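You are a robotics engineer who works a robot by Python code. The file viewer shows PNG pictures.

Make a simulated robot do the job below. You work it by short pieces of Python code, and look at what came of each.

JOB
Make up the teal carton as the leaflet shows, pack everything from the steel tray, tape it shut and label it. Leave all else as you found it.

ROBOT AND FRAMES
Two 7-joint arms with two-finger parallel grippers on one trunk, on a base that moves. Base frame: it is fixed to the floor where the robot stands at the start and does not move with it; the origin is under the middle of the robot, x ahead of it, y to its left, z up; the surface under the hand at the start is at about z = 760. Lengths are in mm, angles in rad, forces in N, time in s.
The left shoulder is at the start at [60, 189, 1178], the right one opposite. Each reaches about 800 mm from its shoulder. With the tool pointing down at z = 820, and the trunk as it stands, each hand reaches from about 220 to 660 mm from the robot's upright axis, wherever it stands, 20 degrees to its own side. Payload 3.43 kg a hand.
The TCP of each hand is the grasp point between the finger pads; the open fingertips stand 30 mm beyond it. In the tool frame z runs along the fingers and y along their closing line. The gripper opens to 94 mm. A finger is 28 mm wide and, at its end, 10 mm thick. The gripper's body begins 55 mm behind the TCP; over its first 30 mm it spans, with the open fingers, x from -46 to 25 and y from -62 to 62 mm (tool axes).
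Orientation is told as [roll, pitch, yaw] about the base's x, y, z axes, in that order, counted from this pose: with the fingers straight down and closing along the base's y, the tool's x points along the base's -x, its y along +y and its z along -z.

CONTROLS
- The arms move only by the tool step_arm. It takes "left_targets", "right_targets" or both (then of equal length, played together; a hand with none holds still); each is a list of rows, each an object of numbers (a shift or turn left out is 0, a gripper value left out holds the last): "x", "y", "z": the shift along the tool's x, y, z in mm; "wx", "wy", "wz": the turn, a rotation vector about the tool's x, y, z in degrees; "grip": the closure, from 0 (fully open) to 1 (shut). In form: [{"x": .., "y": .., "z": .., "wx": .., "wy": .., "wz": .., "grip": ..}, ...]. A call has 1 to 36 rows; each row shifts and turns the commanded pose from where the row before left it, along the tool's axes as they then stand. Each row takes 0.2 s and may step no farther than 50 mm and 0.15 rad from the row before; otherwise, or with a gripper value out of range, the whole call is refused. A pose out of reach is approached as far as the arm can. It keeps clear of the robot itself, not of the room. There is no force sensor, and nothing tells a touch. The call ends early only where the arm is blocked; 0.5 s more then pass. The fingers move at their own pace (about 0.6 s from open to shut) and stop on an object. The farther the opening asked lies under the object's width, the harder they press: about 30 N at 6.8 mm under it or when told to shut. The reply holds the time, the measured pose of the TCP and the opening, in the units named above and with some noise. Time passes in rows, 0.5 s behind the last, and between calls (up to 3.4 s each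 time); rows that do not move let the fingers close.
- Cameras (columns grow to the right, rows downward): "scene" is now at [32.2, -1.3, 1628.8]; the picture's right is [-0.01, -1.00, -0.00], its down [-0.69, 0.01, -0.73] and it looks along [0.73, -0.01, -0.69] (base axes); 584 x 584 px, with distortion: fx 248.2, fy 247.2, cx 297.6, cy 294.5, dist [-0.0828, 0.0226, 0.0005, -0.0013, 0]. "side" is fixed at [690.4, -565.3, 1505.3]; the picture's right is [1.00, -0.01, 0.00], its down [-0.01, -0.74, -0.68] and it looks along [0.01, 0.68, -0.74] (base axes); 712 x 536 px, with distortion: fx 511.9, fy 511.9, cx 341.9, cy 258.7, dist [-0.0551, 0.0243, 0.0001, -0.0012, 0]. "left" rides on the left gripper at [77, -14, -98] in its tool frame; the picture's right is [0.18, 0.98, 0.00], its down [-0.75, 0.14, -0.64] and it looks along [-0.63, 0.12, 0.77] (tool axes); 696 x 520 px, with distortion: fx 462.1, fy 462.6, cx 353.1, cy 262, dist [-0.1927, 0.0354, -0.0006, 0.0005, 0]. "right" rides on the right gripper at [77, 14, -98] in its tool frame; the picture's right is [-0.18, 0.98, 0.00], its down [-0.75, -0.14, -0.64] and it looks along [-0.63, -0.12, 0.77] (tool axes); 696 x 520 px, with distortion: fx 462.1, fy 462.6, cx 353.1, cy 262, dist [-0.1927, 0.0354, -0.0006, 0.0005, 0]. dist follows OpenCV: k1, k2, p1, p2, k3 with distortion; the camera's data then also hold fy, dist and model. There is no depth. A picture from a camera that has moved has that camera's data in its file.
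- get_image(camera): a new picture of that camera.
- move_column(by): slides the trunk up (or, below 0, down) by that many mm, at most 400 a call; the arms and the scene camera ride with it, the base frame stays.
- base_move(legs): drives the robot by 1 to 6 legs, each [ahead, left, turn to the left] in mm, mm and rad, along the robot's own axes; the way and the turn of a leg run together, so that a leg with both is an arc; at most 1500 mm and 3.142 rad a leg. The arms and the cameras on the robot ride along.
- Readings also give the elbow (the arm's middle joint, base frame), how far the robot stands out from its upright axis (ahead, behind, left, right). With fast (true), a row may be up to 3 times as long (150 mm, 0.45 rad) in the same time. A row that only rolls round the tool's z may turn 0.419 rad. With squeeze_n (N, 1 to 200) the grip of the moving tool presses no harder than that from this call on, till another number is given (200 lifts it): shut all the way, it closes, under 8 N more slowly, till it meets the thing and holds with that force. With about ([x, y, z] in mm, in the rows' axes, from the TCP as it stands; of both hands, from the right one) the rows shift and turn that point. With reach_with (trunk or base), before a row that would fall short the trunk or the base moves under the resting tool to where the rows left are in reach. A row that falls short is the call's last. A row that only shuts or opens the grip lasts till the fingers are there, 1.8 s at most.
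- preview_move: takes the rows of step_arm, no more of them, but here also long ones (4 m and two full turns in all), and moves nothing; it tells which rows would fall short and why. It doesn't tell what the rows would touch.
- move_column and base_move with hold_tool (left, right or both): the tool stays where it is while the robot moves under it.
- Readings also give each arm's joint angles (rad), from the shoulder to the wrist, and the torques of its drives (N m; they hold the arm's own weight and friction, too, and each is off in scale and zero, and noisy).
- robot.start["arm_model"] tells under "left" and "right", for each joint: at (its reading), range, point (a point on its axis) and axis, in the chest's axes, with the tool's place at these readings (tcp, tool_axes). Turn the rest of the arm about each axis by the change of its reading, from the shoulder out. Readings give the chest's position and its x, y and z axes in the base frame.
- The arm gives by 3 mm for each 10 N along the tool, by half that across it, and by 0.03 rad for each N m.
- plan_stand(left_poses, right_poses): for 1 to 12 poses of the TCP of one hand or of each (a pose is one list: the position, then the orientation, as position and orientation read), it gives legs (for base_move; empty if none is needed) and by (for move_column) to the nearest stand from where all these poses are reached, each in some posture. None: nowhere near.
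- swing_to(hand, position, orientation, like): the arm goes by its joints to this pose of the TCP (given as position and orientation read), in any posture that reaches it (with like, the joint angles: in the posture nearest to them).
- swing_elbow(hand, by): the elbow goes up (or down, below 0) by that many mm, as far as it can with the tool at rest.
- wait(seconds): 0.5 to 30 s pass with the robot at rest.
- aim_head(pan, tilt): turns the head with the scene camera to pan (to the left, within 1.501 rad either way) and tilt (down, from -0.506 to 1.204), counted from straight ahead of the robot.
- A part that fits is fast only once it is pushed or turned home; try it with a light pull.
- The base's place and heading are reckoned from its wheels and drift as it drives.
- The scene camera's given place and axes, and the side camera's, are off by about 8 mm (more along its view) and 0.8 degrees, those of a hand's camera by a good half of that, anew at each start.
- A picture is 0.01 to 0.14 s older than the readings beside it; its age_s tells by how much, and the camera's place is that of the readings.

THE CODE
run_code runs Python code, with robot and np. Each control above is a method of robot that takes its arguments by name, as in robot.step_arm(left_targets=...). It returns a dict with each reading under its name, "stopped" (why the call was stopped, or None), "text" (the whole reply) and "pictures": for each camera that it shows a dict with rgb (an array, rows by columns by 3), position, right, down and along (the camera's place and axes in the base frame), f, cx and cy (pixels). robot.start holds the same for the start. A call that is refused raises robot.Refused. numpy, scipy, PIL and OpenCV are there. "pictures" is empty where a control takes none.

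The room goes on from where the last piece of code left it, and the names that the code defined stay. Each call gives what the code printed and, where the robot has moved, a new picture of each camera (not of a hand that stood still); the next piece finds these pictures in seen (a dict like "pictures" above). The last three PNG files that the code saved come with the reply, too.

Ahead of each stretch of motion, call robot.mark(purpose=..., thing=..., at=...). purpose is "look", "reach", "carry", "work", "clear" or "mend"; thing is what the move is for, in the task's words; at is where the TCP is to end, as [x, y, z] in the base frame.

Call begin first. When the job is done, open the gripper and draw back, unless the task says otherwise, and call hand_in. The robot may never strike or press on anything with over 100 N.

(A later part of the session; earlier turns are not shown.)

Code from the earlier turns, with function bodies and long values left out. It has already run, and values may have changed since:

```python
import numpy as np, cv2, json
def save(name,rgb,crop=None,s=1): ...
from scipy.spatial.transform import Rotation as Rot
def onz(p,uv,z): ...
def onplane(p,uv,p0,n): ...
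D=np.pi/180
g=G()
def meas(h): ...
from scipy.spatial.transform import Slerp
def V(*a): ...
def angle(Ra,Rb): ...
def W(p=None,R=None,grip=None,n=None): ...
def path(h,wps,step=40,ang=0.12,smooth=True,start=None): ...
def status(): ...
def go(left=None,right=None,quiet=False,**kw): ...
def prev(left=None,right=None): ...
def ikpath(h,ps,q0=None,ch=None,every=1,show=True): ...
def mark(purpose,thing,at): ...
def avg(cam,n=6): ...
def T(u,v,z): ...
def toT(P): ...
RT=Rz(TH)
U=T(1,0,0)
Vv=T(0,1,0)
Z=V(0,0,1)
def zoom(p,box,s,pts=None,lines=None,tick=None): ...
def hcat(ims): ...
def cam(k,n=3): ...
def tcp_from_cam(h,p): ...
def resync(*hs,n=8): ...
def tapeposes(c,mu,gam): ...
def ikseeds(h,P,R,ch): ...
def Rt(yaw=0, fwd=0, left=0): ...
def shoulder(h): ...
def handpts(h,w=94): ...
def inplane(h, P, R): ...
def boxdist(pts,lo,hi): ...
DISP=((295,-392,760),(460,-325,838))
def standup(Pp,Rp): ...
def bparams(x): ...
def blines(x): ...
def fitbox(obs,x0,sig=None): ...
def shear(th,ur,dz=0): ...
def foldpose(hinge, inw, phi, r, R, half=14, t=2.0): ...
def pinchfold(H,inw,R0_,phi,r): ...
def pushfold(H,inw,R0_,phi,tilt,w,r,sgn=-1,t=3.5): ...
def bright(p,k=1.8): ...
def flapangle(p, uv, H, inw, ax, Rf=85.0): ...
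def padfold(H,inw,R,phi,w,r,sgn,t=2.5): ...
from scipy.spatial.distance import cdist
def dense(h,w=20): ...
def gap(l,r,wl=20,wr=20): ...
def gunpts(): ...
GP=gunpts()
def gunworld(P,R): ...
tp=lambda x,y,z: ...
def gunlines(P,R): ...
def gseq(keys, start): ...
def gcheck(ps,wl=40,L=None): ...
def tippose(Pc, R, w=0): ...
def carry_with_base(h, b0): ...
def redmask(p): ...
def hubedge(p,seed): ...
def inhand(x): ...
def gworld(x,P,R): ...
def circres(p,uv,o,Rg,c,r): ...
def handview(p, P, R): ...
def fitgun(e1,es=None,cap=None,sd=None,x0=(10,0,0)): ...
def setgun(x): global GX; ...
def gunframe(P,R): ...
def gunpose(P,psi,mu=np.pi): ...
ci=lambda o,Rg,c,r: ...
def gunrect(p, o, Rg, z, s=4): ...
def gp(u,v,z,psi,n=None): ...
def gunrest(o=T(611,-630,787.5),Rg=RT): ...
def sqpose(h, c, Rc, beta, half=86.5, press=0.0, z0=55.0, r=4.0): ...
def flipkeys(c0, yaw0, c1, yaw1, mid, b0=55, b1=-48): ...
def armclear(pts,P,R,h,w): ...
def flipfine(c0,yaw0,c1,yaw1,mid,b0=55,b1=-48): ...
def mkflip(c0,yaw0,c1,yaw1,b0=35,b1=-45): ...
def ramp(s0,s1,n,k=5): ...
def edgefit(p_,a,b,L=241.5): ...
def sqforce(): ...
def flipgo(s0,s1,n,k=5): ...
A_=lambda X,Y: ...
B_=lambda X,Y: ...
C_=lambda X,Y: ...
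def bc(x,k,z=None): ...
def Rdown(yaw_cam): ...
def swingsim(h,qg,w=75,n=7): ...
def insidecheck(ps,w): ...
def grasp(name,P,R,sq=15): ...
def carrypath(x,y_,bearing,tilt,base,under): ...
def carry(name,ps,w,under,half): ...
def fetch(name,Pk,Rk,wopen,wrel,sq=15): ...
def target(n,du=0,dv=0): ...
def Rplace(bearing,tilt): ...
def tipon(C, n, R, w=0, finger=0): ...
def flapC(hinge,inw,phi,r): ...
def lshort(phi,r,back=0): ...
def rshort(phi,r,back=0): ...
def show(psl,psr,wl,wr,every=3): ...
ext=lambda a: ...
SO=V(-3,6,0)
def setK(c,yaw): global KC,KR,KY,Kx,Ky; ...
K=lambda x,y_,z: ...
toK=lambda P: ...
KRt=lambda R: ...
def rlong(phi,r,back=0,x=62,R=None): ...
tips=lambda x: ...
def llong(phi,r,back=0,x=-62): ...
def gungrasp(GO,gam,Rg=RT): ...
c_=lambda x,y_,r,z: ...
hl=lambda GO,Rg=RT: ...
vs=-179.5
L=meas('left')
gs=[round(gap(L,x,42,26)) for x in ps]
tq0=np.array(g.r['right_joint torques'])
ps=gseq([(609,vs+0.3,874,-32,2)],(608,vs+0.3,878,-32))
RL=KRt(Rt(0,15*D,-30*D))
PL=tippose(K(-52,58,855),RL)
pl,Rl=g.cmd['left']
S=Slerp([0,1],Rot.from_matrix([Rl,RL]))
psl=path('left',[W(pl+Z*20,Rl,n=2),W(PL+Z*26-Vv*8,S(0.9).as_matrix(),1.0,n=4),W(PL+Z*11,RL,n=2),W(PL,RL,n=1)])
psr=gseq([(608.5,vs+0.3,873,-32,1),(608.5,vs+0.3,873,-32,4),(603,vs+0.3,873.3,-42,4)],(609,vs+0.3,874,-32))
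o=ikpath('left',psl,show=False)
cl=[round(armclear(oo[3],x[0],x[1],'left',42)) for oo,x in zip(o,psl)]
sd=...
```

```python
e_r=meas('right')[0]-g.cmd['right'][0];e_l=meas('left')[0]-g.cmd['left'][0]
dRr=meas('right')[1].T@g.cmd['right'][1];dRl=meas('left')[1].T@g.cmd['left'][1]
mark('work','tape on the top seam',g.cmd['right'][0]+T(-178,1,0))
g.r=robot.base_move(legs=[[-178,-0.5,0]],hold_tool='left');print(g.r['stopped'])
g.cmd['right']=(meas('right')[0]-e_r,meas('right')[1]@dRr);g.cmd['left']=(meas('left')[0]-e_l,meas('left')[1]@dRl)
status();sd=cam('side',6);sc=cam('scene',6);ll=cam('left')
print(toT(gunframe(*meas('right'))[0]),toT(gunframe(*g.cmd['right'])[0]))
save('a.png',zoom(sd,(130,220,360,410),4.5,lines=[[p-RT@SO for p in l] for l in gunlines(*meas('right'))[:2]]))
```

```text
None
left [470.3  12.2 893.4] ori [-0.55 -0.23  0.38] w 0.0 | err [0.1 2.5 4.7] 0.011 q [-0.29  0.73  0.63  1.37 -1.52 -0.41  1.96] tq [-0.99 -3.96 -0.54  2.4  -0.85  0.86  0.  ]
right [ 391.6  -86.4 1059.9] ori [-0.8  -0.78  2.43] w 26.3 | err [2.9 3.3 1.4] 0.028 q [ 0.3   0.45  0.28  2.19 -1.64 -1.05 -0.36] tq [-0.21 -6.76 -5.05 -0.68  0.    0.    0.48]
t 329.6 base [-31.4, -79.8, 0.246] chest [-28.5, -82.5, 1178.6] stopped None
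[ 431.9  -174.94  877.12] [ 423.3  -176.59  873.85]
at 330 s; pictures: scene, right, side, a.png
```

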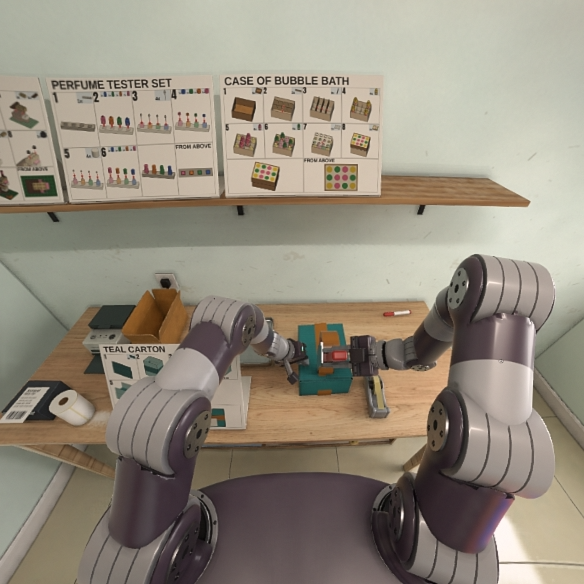

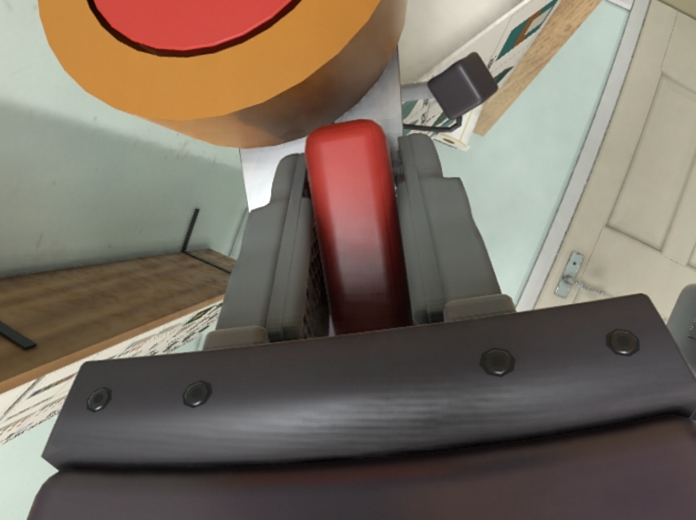

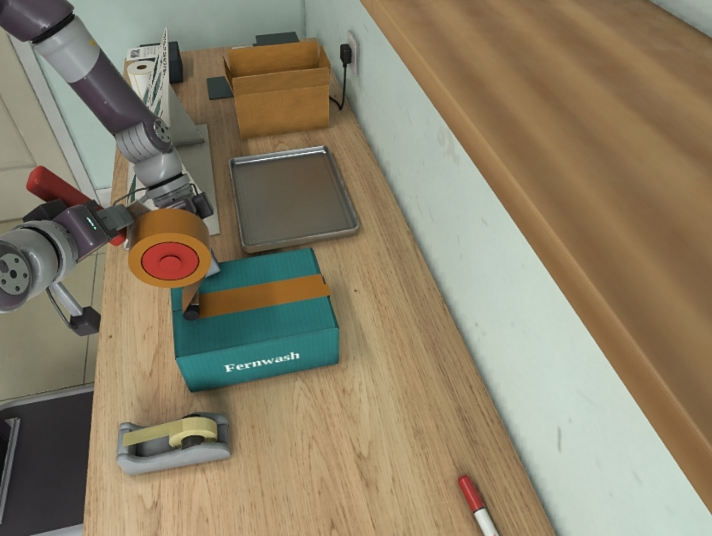

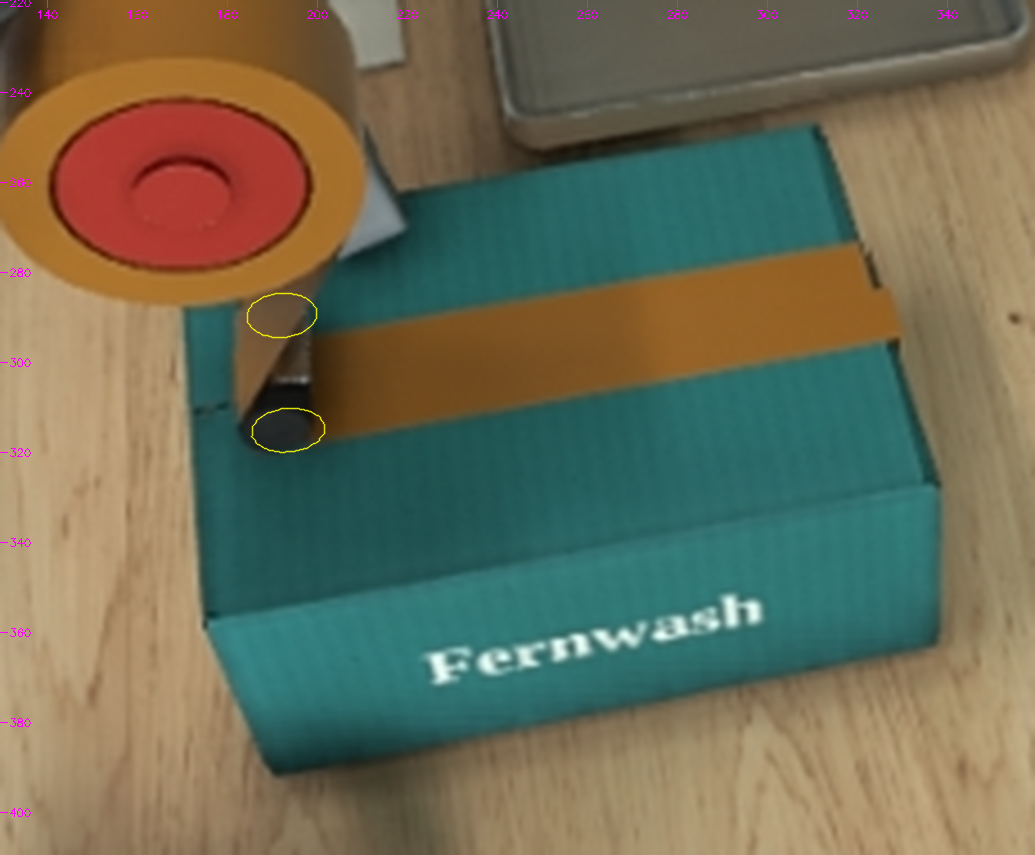

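```python
print('near wall',(toT(onz(sd,(171.7,310),862))+SO).round(1),'cap',(toT(onz(sd,(190.3,314.8),877))+SO).round(1))
o,Rg=gunframe(*g.cmd['right']);s0=list(toT(o))+[-42];v0=s0[1];print(s0,angle(g.cmd['right'][1],gp(0,0,0,-42)[1]))
psN=gseq([(414,v0,874,-61,3),(402,v0,873.8,-79,3),(390.1,v0,874.3,-80,1),(384.1,v0,869.3,-80,1),(383.1,v0,862.3,-80,1),(386.1,v0,856.3,-80,1),(390.1,v0,851.3,-80,1),(391,v0,795,-80,7)],s0)
psC=gseq([(389,v0,794,-65,2),(385.5,v0,794,-53,2)],(391,v0,795,-80))
o=ikpath('right',psN+psC,show=False);L=meas('left')
for x,oo in list(zip(psN+psC,o))[1::2]:
    H=x[0]+dense('right',26)@x[1].T
    print(toT(gunframe(x[0],x[1])[0]).round(),oo[0].round(1),round(oo[1],1),'disp',round(boxdist(H,*DISP)),'zmin',H[:,2].min().round(),'gap',round(gap(L,x,0,26)),cdist(gunworld(x[0],x[1]),L[0]+dense('left',0)@L[1].T).min().round(),'handle',toT(gunworld(x[0],x[1])[-2]).round())
prev(right=psN+psC)
```

```text
near wall [ 396.5 -171.2  862. ] cap [ 427.  -199.2  877. ]
[np.float64(423.3029563555284), np.float64(-176.5931841965949), np.float64(873.8476660989068), -42] 0.009755272590917451
[ 417. -177.  874.] [ 0.4  0.4  0.5  2.3 -1.5 -1.1 -0.9] 0.1 disp 159 zmin 996.0 gap 80 32.0 handle [ 244. -189. 1114.]
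[ 410. -177.  874.] [ 0.5  0.5  0.7  2.3 -1.4 -1.3 -1.4] 0.0 disp 134 zmin 970.0 gap 86 34.0 handle [ 190. -189. 1071.]
[ 402. -177.  874.] [ 0.6  0.6  0.9  2.2 -1.5 -1.3 -1.8] 0.0 disp 112 zmin 940.0 gap 96 44.0 handle [ 146. -188. 1021.]
[ 384. -177.  869.] [ 0.7  0.7  0.9  2.1 -1.5 -1.3 -1.9] 0.0 disp 115 zmin 933.0 gap 109 58.0 handle [ 125. -188. 1012.]
[ 386. -177.  856.] [ 0.7  0.7  1.   2.1 -1.5 -1.3 -1.9] 0.1 disp 104 zmin 920.0 gap 105 57.0 handle [ 127. -188.  999.]
[ 390. -177.  843.] [ 0.7  0.8  1.   2.  -1.5 -1.3 -1.9] 0.0 disp 91 zmin 907.0 gap 102 57.0 handle [ 131. -188.  986.]
[ 390. -177.  827.] [ 0.7  0.8  1.   2.  -1.5 -1.3 -1.9] 0.0 disp 79 zmin 891.0 gap 103 54.0 handle [ 132. -188.  970.]
[ 391. -177.  811.] [ 0.7  0.9  1.   1.9 -1.5 -1.3 -1.9] 0.0 disp 69 zmin 875.0 gap 107 54.0 handle [ 132. -188.  954.]
[ 391. -177.  795.] [ 0.7  1.   1.   1.9 -1.5 -1.3 -1.9] 0.0 disp 62 zmin 859.0 gap 113 56.0 handle [ 132. -188.  938.]
[ 389. -177.  794.] [ 0.5  0.7  0.8  2.1 -1.4 -1.3 -1.5] 0.0 disp 69 zmin 895.0 gap 80 51.0 handle [ 176. -189.  999.]
[ 386. -177.  794.] [ 0.4  0.6  0.6  2.2 -1.4 -1.1 -1.1] 0.0 disp 84 zmin 920.0 gap 60 36.0 handle [ 220. -190. 1038.]
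22 rows: right hand would fall short: row 7, 8, 9 (row 7: the arm would meet the robot's body; short by 8.0 mm and 0.017 rad; another posture of the arm reaches the last pose; with reach_with the robot looks for a place from which the rows are in reach)
at 330 s; pictures: scene, side
```

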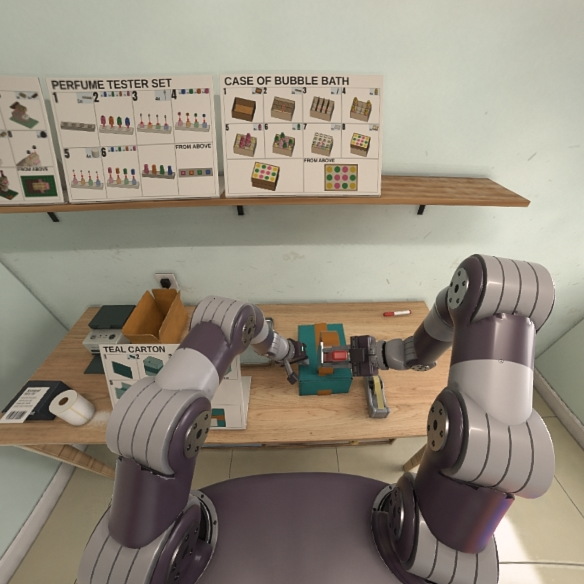

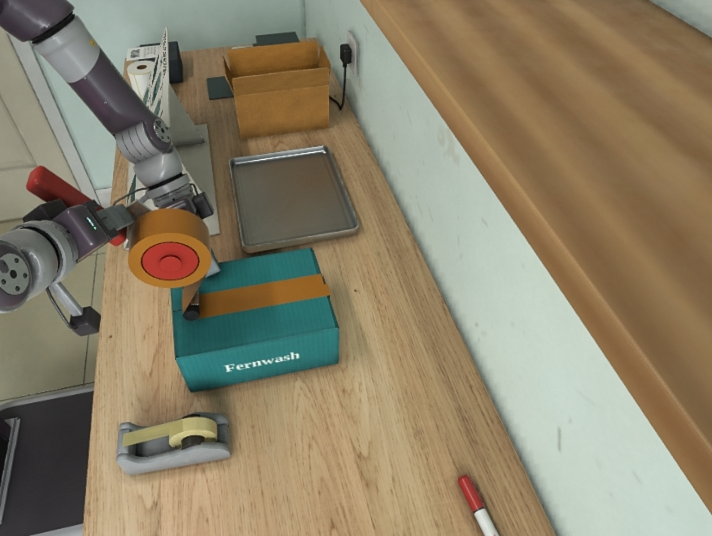

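```python
import inspect
status()
```

```text
left [470.3  12.2 893.4] ori [-0.55 -0.23  0.38] w 0.0 | err [0.1 2.5 4.7] 0.011 q [-0.29  0.73  0.63  1.37 -1.52 -0.41  1.96] tq [-0.99 -3.96 -0.54  2.4  -0.85  0.86  0.  ]
right [ 391.6  -86.4 1059.9] ori [-0.8  -0.78  2.43] w 26.3 | err [2.9 3.3 1.4] 0.028 q [ 0.3   0.45  0.28  2.19 -1.64 -1.05 -0.36] tq [-0.21 -6.76 -5.05 -0.68  0.    0.    0.48]
t 329.6 base [-31.4, -79.8, 0.246] chest [-28.5, -82.5, 1178.6] stopped None
at 330 s; pictures: none, as the robot has not moved
```

```python
sc=cam('scene');sd=cam('side');rr=cam('right');ll=cam('left')
save('a.png',sc['rgb'],s=1.6);save('b.png',sd['rgb'],s=1.5);save('c.png',np.hstack([ll['rgb'],rr['rgb']]))
print(g.r['text'])
print(len(psN),[toT(x[0]).round() for x in psN])
print(GP.min(0),GP.max(0))
```

```text
t: 329.6
left_position: [470.3, 12.2, 893.4]
left_orientation: [-0.552, -0.233, 0.377]
left_grip_width: 0.0
left_joint angles: [-0.293, 0.726, 0.63, 1.367, -1.518, -0.41, 1.96]
left_joint torques: [-0.99, -3.96, -0.54, 2.4, -0.85, 0.86, 0.0]
left_elbow: [251.6, 105.5, 1297.4]
right_position: [391.6, -86.4, 1059.9]
right_orientation: [-0.795, -0.777, 2.429]
right_grip_width: 26.3
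right_joint angles: [0.297, 0.445, 0.281, 2.189, -1.637, -1.047, -0.365]
right_joint torques: [-0.21, -6.76, -5.05, -0.68, 0.0, 0.0, 0.48]
right_elbow: [275.0, -258.6, 1418.2]
trunk travel left (down, up): [-750.0, 240.0]
robot x, y, heading: [-31.4, -79.8, 0.246]
stands out: [535.0, 250.0, 270.0, 332.0]
chest position: [-28.5, -82.5, 1178.6]
chest axes: [[0.9689, 0.2476, -0.0005], [-0.2476, 0.9689, 0.0004], [0.0006, -0.0003, 1.0]]
head pan, tilt: [-0.012, 0.756]
18 [array([ 332., -180., 1050.]), array([ 310., -180., 1039.]), array([ 290., -180., 1027.]), array([ 270., -179., 1013.]), array([ 253., -179.,  997.]), array([ 237., -179.,  981.]), array([ 223., -179.,  978.]), array([ 217., -179.,  973.]), array([ 216., -179.,  966.]), array([ 219., -179.,  960.]), array([ 223., -179.,  955.]), array([ 223., -179.,  947.]), array([ 223., -179.,  939.]), array([ 223., -179.,  931.]), array([ 223., -179.,  923.]), array([ 224., -179.,  915.]), array([ 224., -179.,  907.]), array([ 224., -179.,  899.])]
[-279.5   -11.95  -27.  ] [ 12.   136.98  36.  ]
at 330 s; pictures: a.png, b.png, c.png
```

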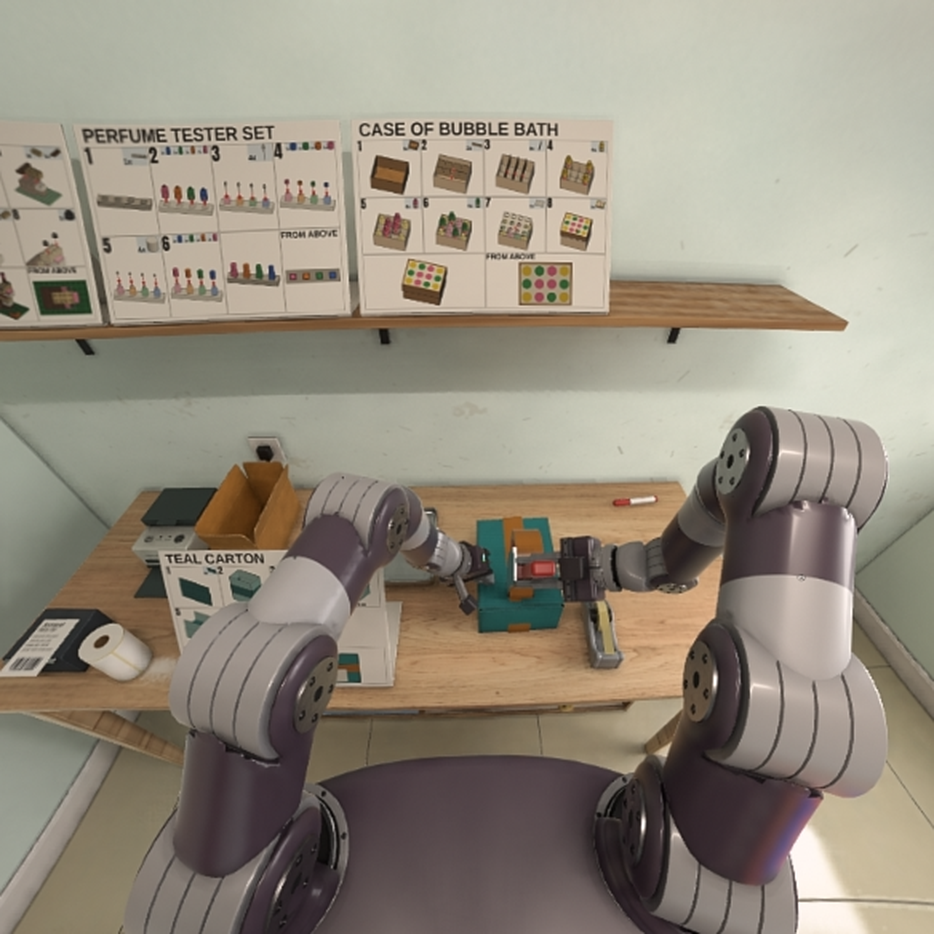

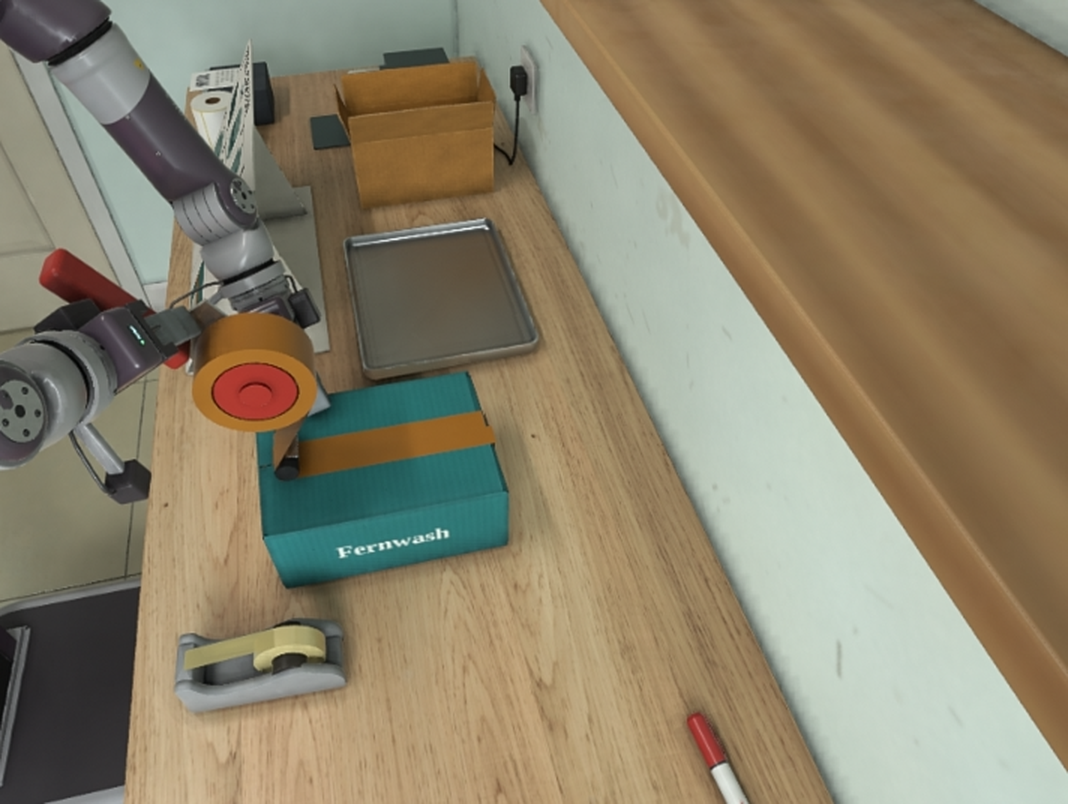

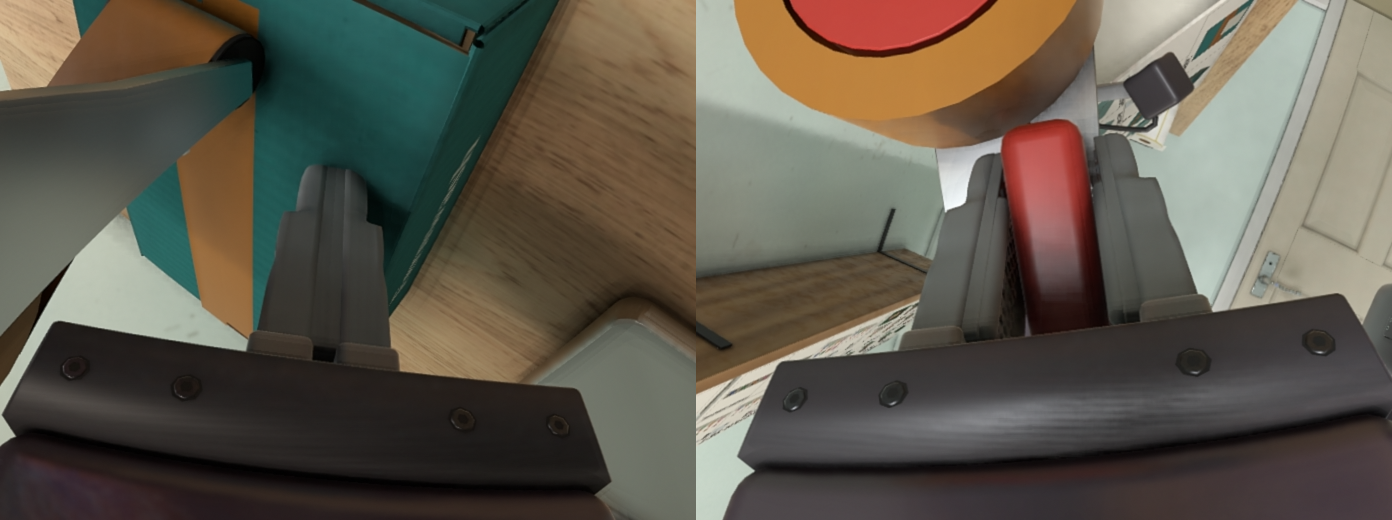

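```python
errL=meas('left')[0]-g.cmd['left'][0];errR=meas('right')[0]-g.cmd['right'][0]
cmd0={h:g.cmd[h] for h in g.cmd};m0={h:meas(h) for h in g.cmd}
mark('work','tape the carton shut',meas('right')[0])
g.r=robot.base_move(legs=[[-55,0,0]],hold_tool='both')
print(g.r['text']);status()
for h in m0: print(h,(meas(h)[0]-m0[h][0]).round(1),angle(meas(h)[1],m0[h][1]))
print('roller',toT(gunframe(*meas('right'))[0]).round(1))
```

```text
t: 331.4
left_position: [469.8, 14.1, 896.8]
left_orientation: [-0.553, -0.227, 0.378]
left_grip_width: 0.0
left_joint angles: [-0.258, 0.951, 0.347, 1.293, -1.831, -0.445, 2.271]
left_joint torques: [0.0, -13.81, -7.59, -3.18, 0.06, 0.44, 0.0]
left_elbow: [220.6, 101.6, 1281.8]
right_position: [391.8, -88.6, 1059.7]
right_orientation: [-0.799, -0.774, 2.431]
right_grip_width: 26.3
right_joint angles: [0.251, 0.552, 0.22, 2.011, -1.667, -1.045, -0.22]
right_joint torques: [0.07, -12.0, -8.95, -2.7, 0.71, -1.39, -0.12]
right_elbow: [241.8, -264.7, 1403.0]
trunk travel left (down, up): [-750.0, 240.0]
robot x, y, heading: [-81.2, -96.5, 0.251]
stands out: [590.0, 256.0, 268.0, 330.0]
chest position: [-79.5, -96.6, 1178.3]
chest axes: [[0.9686, 0.2485, -0.0016], [-0.2485, 0.9686, 0.0004], [0.0016, 0.0, 1.0]]
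head pan, tilt: [-0.012, 0.756]
left [469.8  14.1 896.8] ori [-0.55 -0.23  0.38] w 0.0 | err [-0.4  4.4  8.1] 0.011 q [-0.26  0.95  0.35  1.29 -1.83 -0.45  2.27] tq [  0.   -13.81  -7.59  -3.18   0.06   0.44   0.  ]
right [ 391.8  -88.6 1059.7] ori [-0.8  -0.77  2.43] w 26.3 | err [3.1 1.1 1.2] 0.032 q [ 0.25  0.55  0.22  2.01 -1.67 -1.04 -0.22] tq [  0.07 -12.    -8.95  -2.7    0.71  -1.39  -0.12]
t 331.4 base [-81.2, -96.5, 0.251] chest [-79.5, -96.6, 1178.3] stopped None
left [-0.5  1.9  3.4] 0.006127319005078005
right [ 0.2 -2.2 -0.2] 0.0042188632243724995
roller [ 432.3 -177.3  877.2]
at 331 s; pictures: scene, side
```

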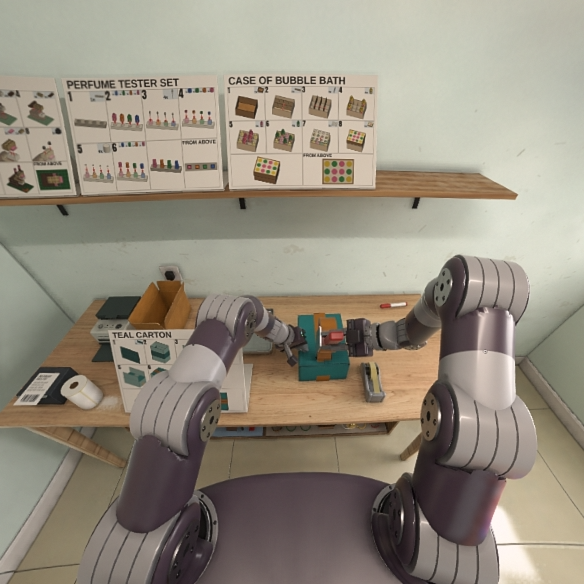

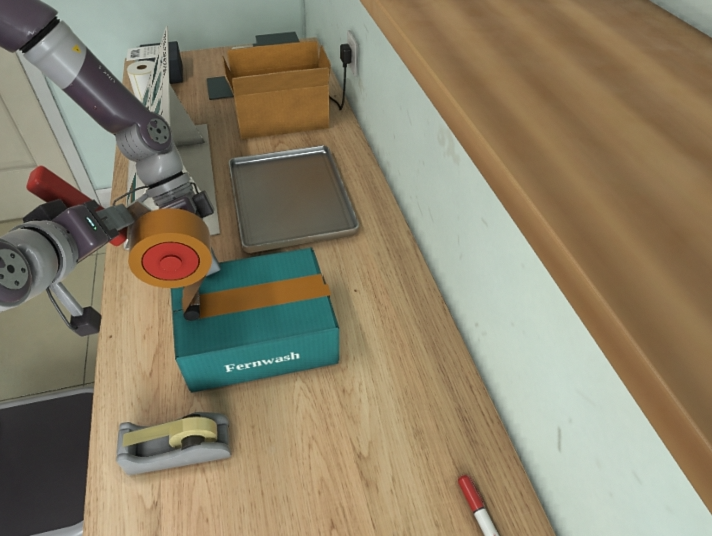

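```python
resync('left','right')
print({h:(g.cmd[h][0]-meas(h)[0]).round(1) for h in g.cmd})
v0=-177.0
mark('work','tape the carton shut',gp(423.3,v0,873.85,-42)[0])
pl=path('left',[W(cmd0['left'][0]+V(0,1,0.5),cmd0['left'][1],n=3)])
o,Rg=gunframe(*g.cmd['right']);print(toT(o).round(1))
pr=path('right',[W(*gp(421,v0,874,-42)[:2],n=3)])
go(left=pl,right=pr)
print('roller',toT(gunframe(*meas('right'))[0]).round(1))
psN=gseq([(414,v0,874,-61,3),(402,v0,873.8,-79,3),(390.1,v0,874.3,-80,1),(384.1,v0,869.3,-80,1),(383.1,v0,862.3,-80,1),(386.1,v0,856.3,-80,1),(390.1,v0,851.3,-80,1),(391,v0,795,-80,7)],(421,v0,874,-42))
prev(right=psN)
```

```text
{'left': array([ 0.8, -1.6, -0.7]), 'right': array([1.4, 1.4, 0.2])}
[ 434.  -176.2  877.4]
left [470.4  13.2 893.7] ori [-0.55 -0.23  0.38] w 0.0 | err [0.2 2.5 4.5] 0.007 q [-0.26  0.95  0.35  1.29 -1.81 -0.43  2.26] tq [-1.97 -9.07 -4.24 -0.85 -0.21 -0.04 -0.04]
right [ 385.6  -89.3 1060.1] ori [-0.79 -0.78  2.42] w 26.3 | err [-0.8  0.4  1.4] 0.022 q [ 0.26  0.54  0.22  2.03 -1.68 -1.05 -0.22] tq [ 0.3  -8.05 -7.14 -2.    0.1  -0.35  0.26]
t 332.3 base [-80.9, -96.4, 0.251] chest [-79.2, -95.2, 1177.9] stopped None
roller [ 424.2 -176.3  876.9]
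18 rows: every row is in reach
at 332 s; pictures: scene, right, side
```

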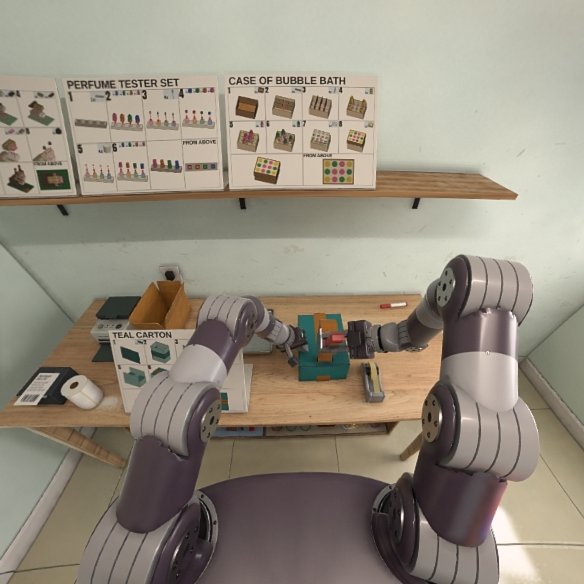

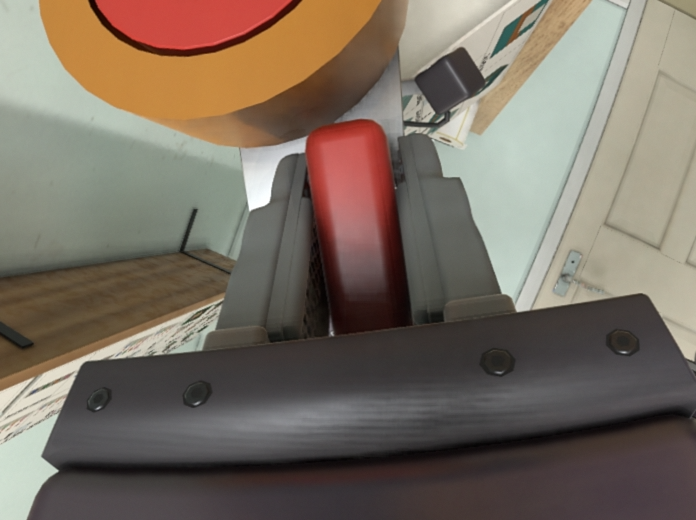

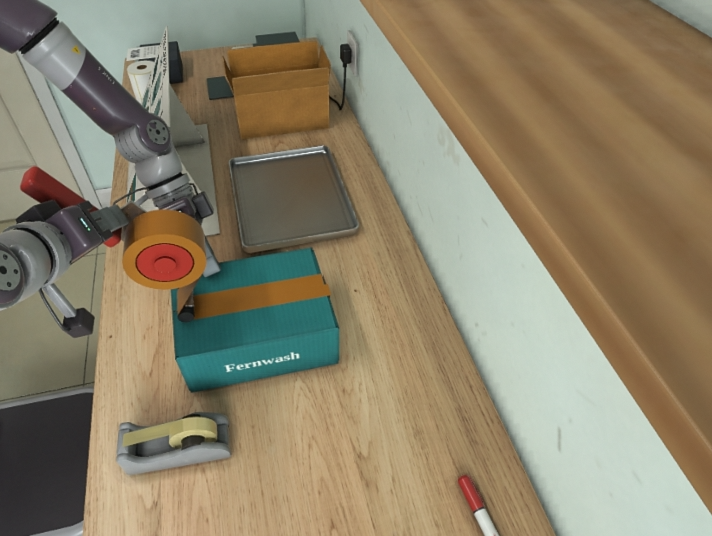

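```python
psC=gseq([(389,v0,794,-65,3),(385.5,v0,794,-53,2)],(391,v0,795,-80))
gcheck(psN[::3]+psN[-1:]+psC[2:],wl=0)
for x in [psN[5],psN[-1],psC[-1]]:
    H=np.array([toT(p) for p in x[0]+dense('right',26)@x[1].T]);G=np.array([toT(p) for p in gunworld(x[0],x[1])])
    print('hand min z',H[H[:,2].argmin()].round(),'gun min z',G[G[:,2].argmin()].round(),'gun umin',G[G[:,0].argmin()].round(),'umax',G[G[:,0].argmax()].round())
sd=cam('side')
save('a.png',zoom(sd,(90,150,360,420),3.5,lines=[[K(-121,85,865),K(121,85,865),K(121,-85,865),K(-121,-85,865),K(-121,85,865)]]))
```

```text
roller [ 419. -177.  874.] zmax 1212.0 wrist [ 260. -347. 1147.] gap 80 gunL 32.0 [ 0.3  0.5  0.3  2.1 -1.6 -1.1 -0.5] 0.0
roller [ 410. -177.  874.] zmax 1144.0 wrist [ 172. -346. 1082.] gap 86 gunL 34.0 [ 0.4  0.5  0.6  2.2 -1.4 -1.3 -1.2] 0.1
roller [ 390. -177.  874.] zmax 1083.0 wrist [ 111. -345. 1024.] gap 106 gunL 56.0 [ 0.5  0.7  0.8  2.1 -1.4 -1.4 -1.7] 0.0
roller [ 386. -177.  856.] zmax 1065.0 wrist [ 107. -345. 1006.] gap 106 gunL 58.0 [ 0.5  0.7  0.8  2.1 -1.4 -1.4 -1.7] 0.0
roller [ 390. -177.  835.] zmax 1044.0 wrist [ 112. -345.  985.] gap 103 gunL 56.0 [ 0.5  0.8  0.8  2.  -1.4 -1.4 -1.7] 0.0
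roller [ 391. -177.  811.] zmax 1020.0 wrist [ 112. -345.  961.] gap 108 gunL 54.0 [ 0.5  0.9  0.8  1.9 -1.4 -1.4 -1.8] 0.0
roller [ 391. -177.  795.] zmax 1004.0 wrist [ 112. -345.  945.] gap 114 gunL 56.0 [ 0.5  1.   0.8  1.9 -1.4 -1.4 -1.8] 0.0
roller [ 389. -177.  794.] zmax 1073.0 wrist [ 159. -346. 1011.] gap 81 gunL 52.0 [ 0.4  0.8  0.7  2.  -1.3 -1.3 -1.4] 0.0
roller [ 387. -177.  794.] zmax 1097.0 wrist [ 181. -346. 1033.] gap 69 gunL 42.0 [ 0.4  0.7  0.6  2.1 -1.4 -1.2 -1.2] 0.0
roller [ 386. -177.  794.] zmax 1118.0 wrist [ 205. -346. 1053.] gap 61 gunL 37.0 [ 0.3  0.7  0.5  2.1 -1.4 -1.1 -0.9] 0.0
hand min z [ 250. -314.  940.] gun min z [ 401. -150.  862.] gun umin [ 146. -189. 1021.] umax [ 414. -150.  872.]
hand min z [ 237. -314.  859.] gun min z [ 390. -150.  783.] gun umin [ 132. -189.  938.] umax [ 403. -150.  793.]
hand min z [ 277. -314.  920.] gun min z [ 384. -150.  782.] gun umin [ 220. -190. 1038.] umax [ 417. -150.  923.]
at 332 s; pictures: a.png
```

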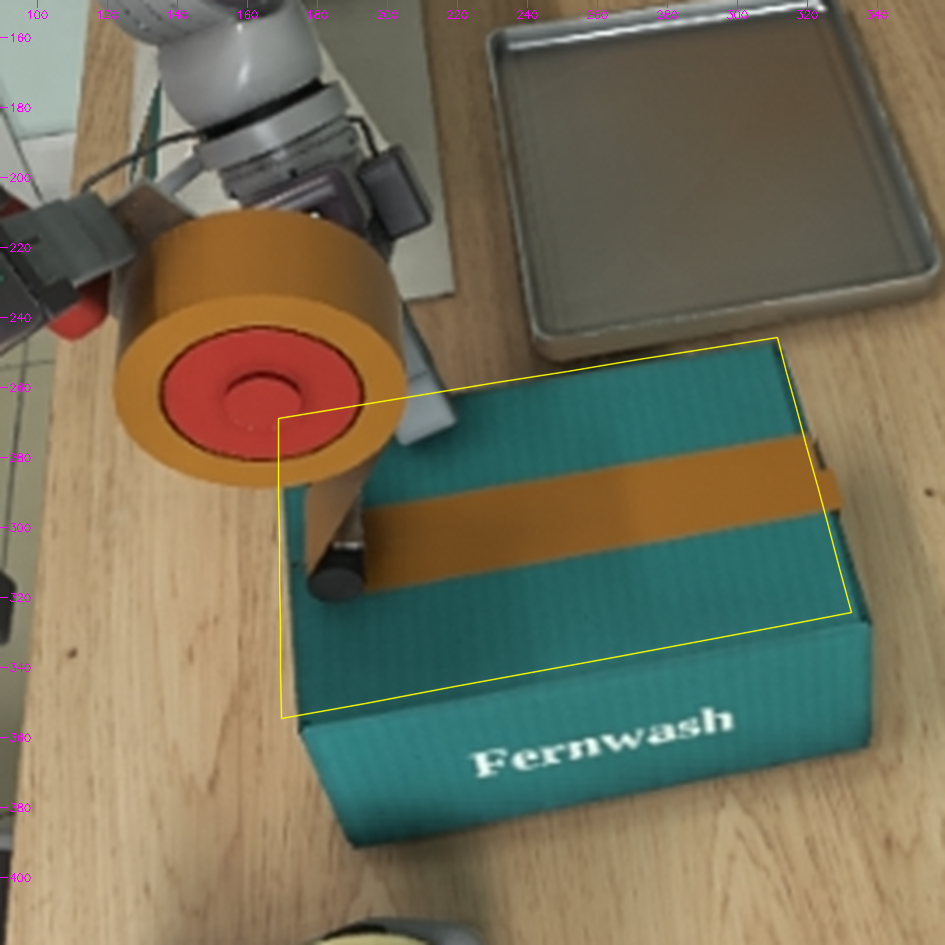

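```python
mark('work','tape the carton shut',psN[10][0])
pl=path('left',[W(g.cmd['left'][0]-2.5*Z,None,n=6),W(n=5)])
go(left=pl,right=psN[:11])
print('roller',toT(gunframe(*meas('right'))[0]).round(1),'cmd',toT(gunframe(*g.cmd['right'])[0]).round(1))
sd=cam('side');sc=cam('scene')
save('a.png',hcat([zoom(sd,(60,180,360,420),3),zoom(sc,(280,300,380,400),7.2)]))
```

```text
left [470.9  14.1 892.9] ori [-0.55 -0.23  0.38] w 0.0 | err [0.7 3.4 6.2] 0.01 q [-0.26  0.95  0.35  1.29 -1.81 -0.43  2.26] tq [-1.84 -6.11 -2.7  -0.12 -0.4   0.26 -0.06]
right [ 257.2 -122.8  953.9] ori [-1.32 -0.33  2.71] w 26.3 | err [-2.6 -2.7 -1.2] 0.007 q [ 0.52  0.74  0.84  2.04 -1.4  -1.4  -1.72] tq [  0.24 -10.3   -6.75   0.67  -0.66  -2.45  -0.49]
t 334.9 base [-81.0, -96.5, 0.251] chest [-80.6, -95.8, 1177.7] stopped None
roller [ 386.3 -179.2  849. ] cmd [ 390.1 -177.   851.3]
at 335 s; pictures: scene, right, side, a.png
```

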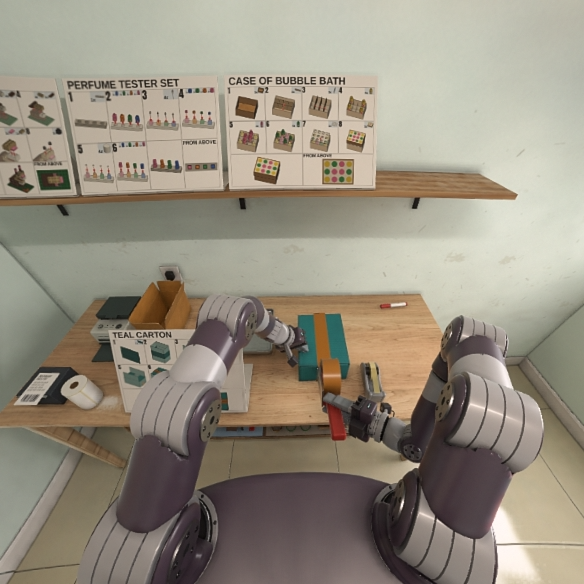

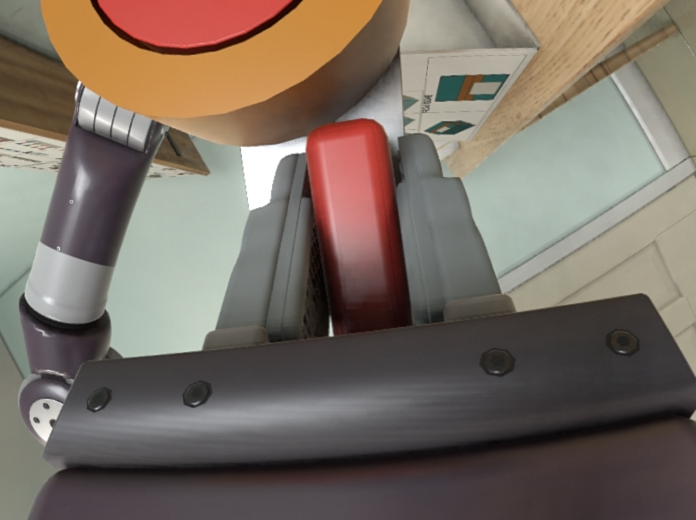

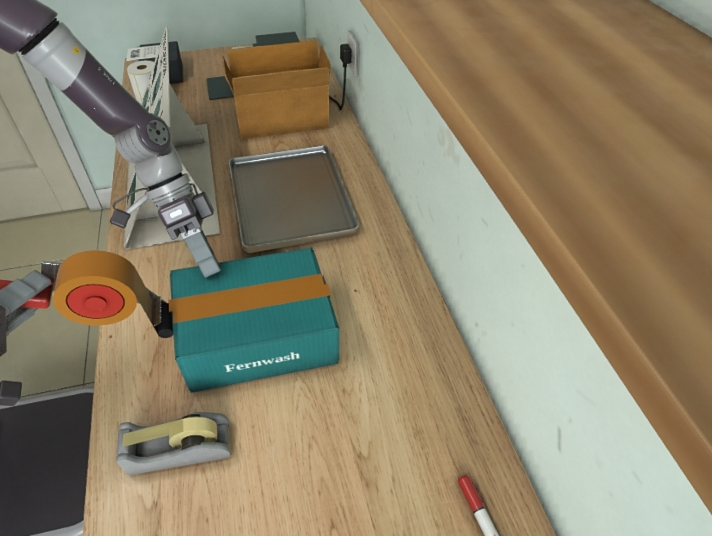

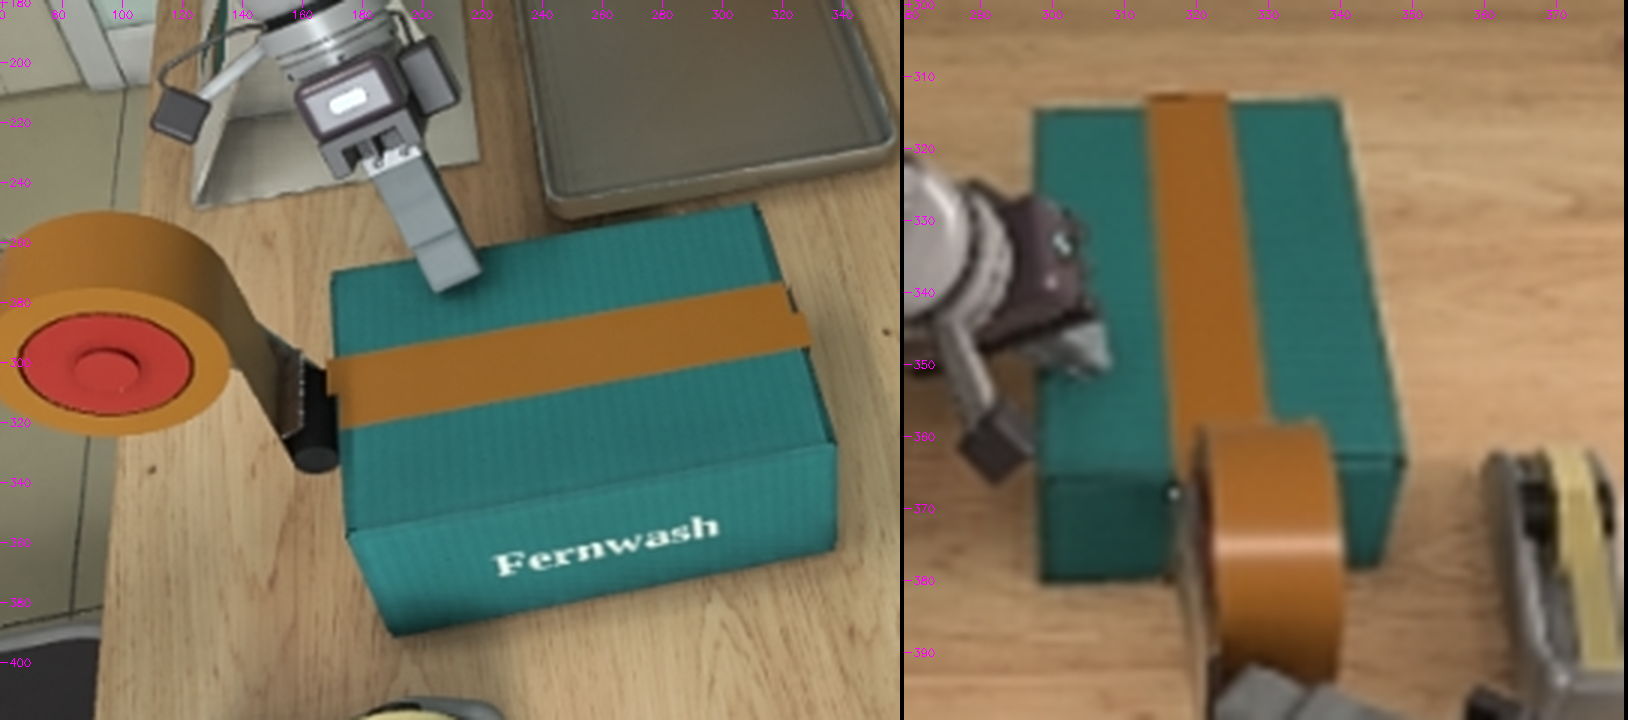

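```python
sd=cam('side',6);ll=cam('left')
P,R=meas('right');Pc,Rc=g.cmd['right']
rv=Rot.from_matrix(R@Rc.T).as_rotvec();print('rot err in T',(RT.T@rv).round(4),'pos err in T',(RT.T@(P-Pc)).round(1))
P2,R2=tcp_from_cam('right',avg('right',8));print('avg roller',toT(gunframe(P2,R2)[0]).round(1),(RT.T@Rot.from_matrix(R2@Rc.T).as_rotvec()).round(4))
o,Rg=gunframe(P2,R2)
SOb=RT@V(*SO) if len(SO)==3 else 0
print(SO)
circ=[o-SOb+12*np.cos(a)*U+12*np.sin(a)*Z-27*Vv for a in np.linspace(0,2*np.pi,17)]
save('a.png',hcat([zoom(sd,(130,270,210,400),7,lines=[circ]),zoom(sd,(130,270,210,400),7)]));save('b.png',ll['rgb'])
```

```text
rot err in T [-0.    0.01  0.  ] pos err in T [-3.2 -2.  -1.2]
avg roller [ 388.7 -177.2  849.5] [-0.    0.01 -0.  ]
[-3.  6.  0.]
at 335 s; pictures: a.png, b.png
```

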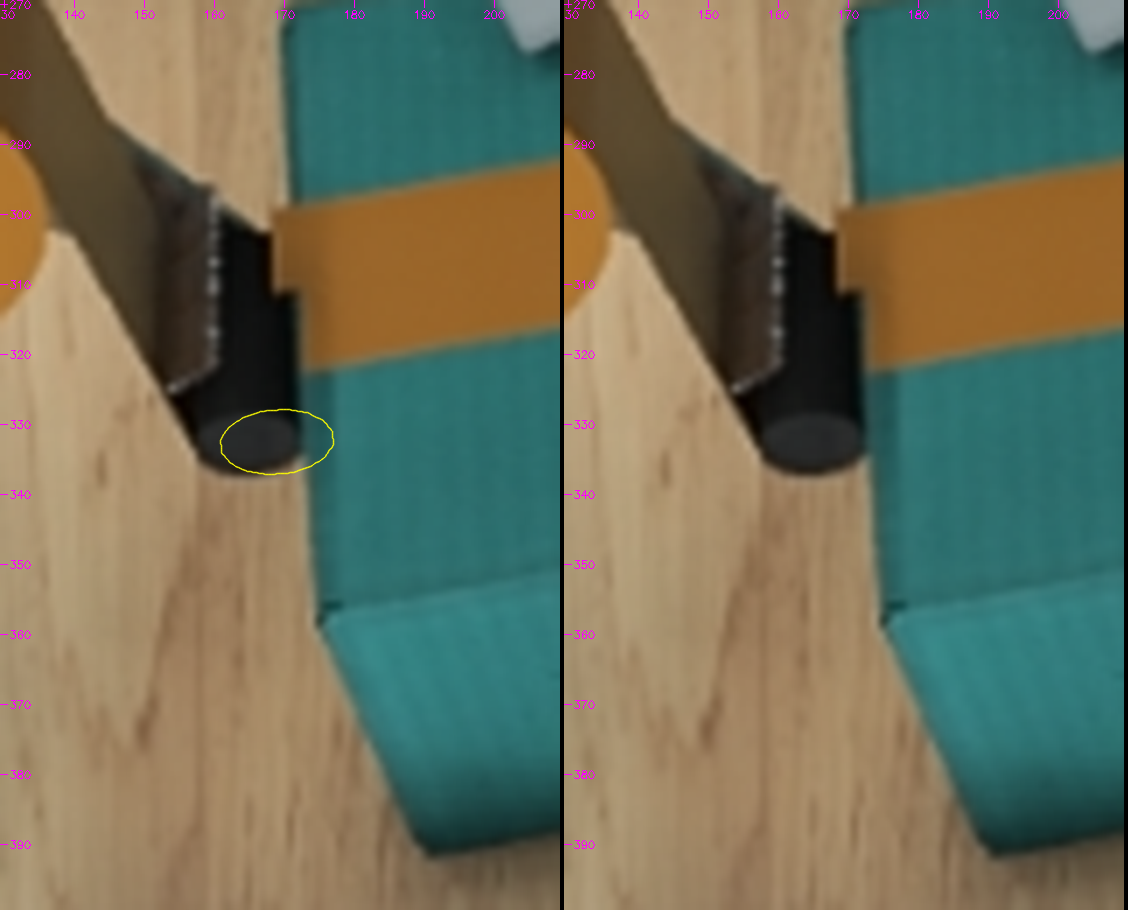

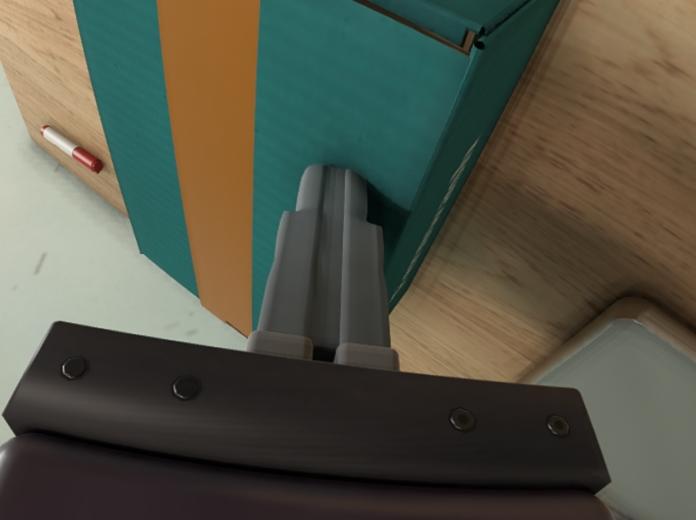

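```python
np.set_printoptions(precision=3,suppress=True)
for uv,z in [((165.2,332.2),849.5),((172.6,332.2),849.5),((157.8,332.5),849.5),((172.2,322),865),((173,335),865),((174.7,358),865),((170,275),865),((170.8,298),865),((190.5,391),760),((168.3,305),865),((176.5,330),866)]:
    print(uv,z,toT(onz(sd,uv,z)))
print('rot err in T',(RT.T@rv),(RT.T@Rot.from_matrix(R2@Rc.T).as_rotvec()),RT.T@(P2-Pc))
```

```text
(165.2, 332.2) 849.5 [ 385.961 -208.066  849.5  ]
(172.6, 332.2) 849.5 [ 397.1   -210.697  849.5  ]
(157.8, 332.5) 849.5 [ 374.809 -206.004  849.5  ]
(172.2, 322) 865 [ 400.312 -203.109  865.   ]
(173, 335) 865 [ 400.865 -227.608  865.   ]
(174.7, 358) 865 [ 402.16  -268.725  865.   ]
(170, 275) 865 [ 399.085 -105.686  865.   ]
(170.8, 298) 865 [ 399.306 -155.155  865.   ]
(190.5, 391) 760 [ 402.809 -265.63   760.   ]
(168.3, 305) 865 [ 395.149 -168.47   865.   ]
(176.5, 330) 866 [ 406.473 -220.385  866.   ]
rot err in T [-0.002  0.006  0.   ] [-0.001  0.007 -0.001] [-0.695  0.042 -0.719]
at 335 s; pictures: none, as the robot has not moved
```

```python
mark('work','tape the carton shut',gp(396,v0,853,-80)[0])
go(right=gseq([(396,v0,853.5,-80,2)],(390.1,v0,851.3,-80)))
def rollerinfo():
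    P2,R2=tcp_from_cam('right',avg('right',8));Pc,Rc=g.cmd['right']
    print('roller',toT(gunframe(P2,R2)[0]).round(1),'cmd',toT(gunframe(Pc,Rc)[0]).round(1),'rot',(RT.T@Rot.from_matrix(R2@Rc.T).as_rotvec()).round(3),'pos',(RT.T@(P2-Pc)).round(1))
rollerinfo()
sd=cam('side',6)
save('a.png',zoom(sd,(130,270,210,400),7))
```

```text
left [470.9  14.1 893. ] ori [-0.55  -0.237  0.384] w 0.0 | err [0.7 3.4 6.3] 0.012 q [-0.262  0.956  0.354  1.288 -1.81  -0.433  2.253] tq [-2.5  -7.21 -2.54  0.76 -0.43 -0.01 -0.05]
right [ 261.  -119.7  957.6] ori [-1.312 -0.342  2.714] w 26.4 | err [-4.5 -1.   0.3] 0.025 q [ 0.506  0.73   0.827  2.046 -1.388 -1.391 -1.686] tq [  0.6  -11.7   -8.67  -1.38   0.18  -3.42  -0.88]
t 335.6 base [-81.0, -96.5, 0.251] chest [-80.7, -95.9, 1177.4] stopped None
roller [ 388.7 -178.3  849.9] cmd [ 396.  -177.   853.5] rot [-0.002  0.024  0.002] pos [-4.7 -1.3  0.4]
at 336 s; pictures: scene, right, side, a.png
```

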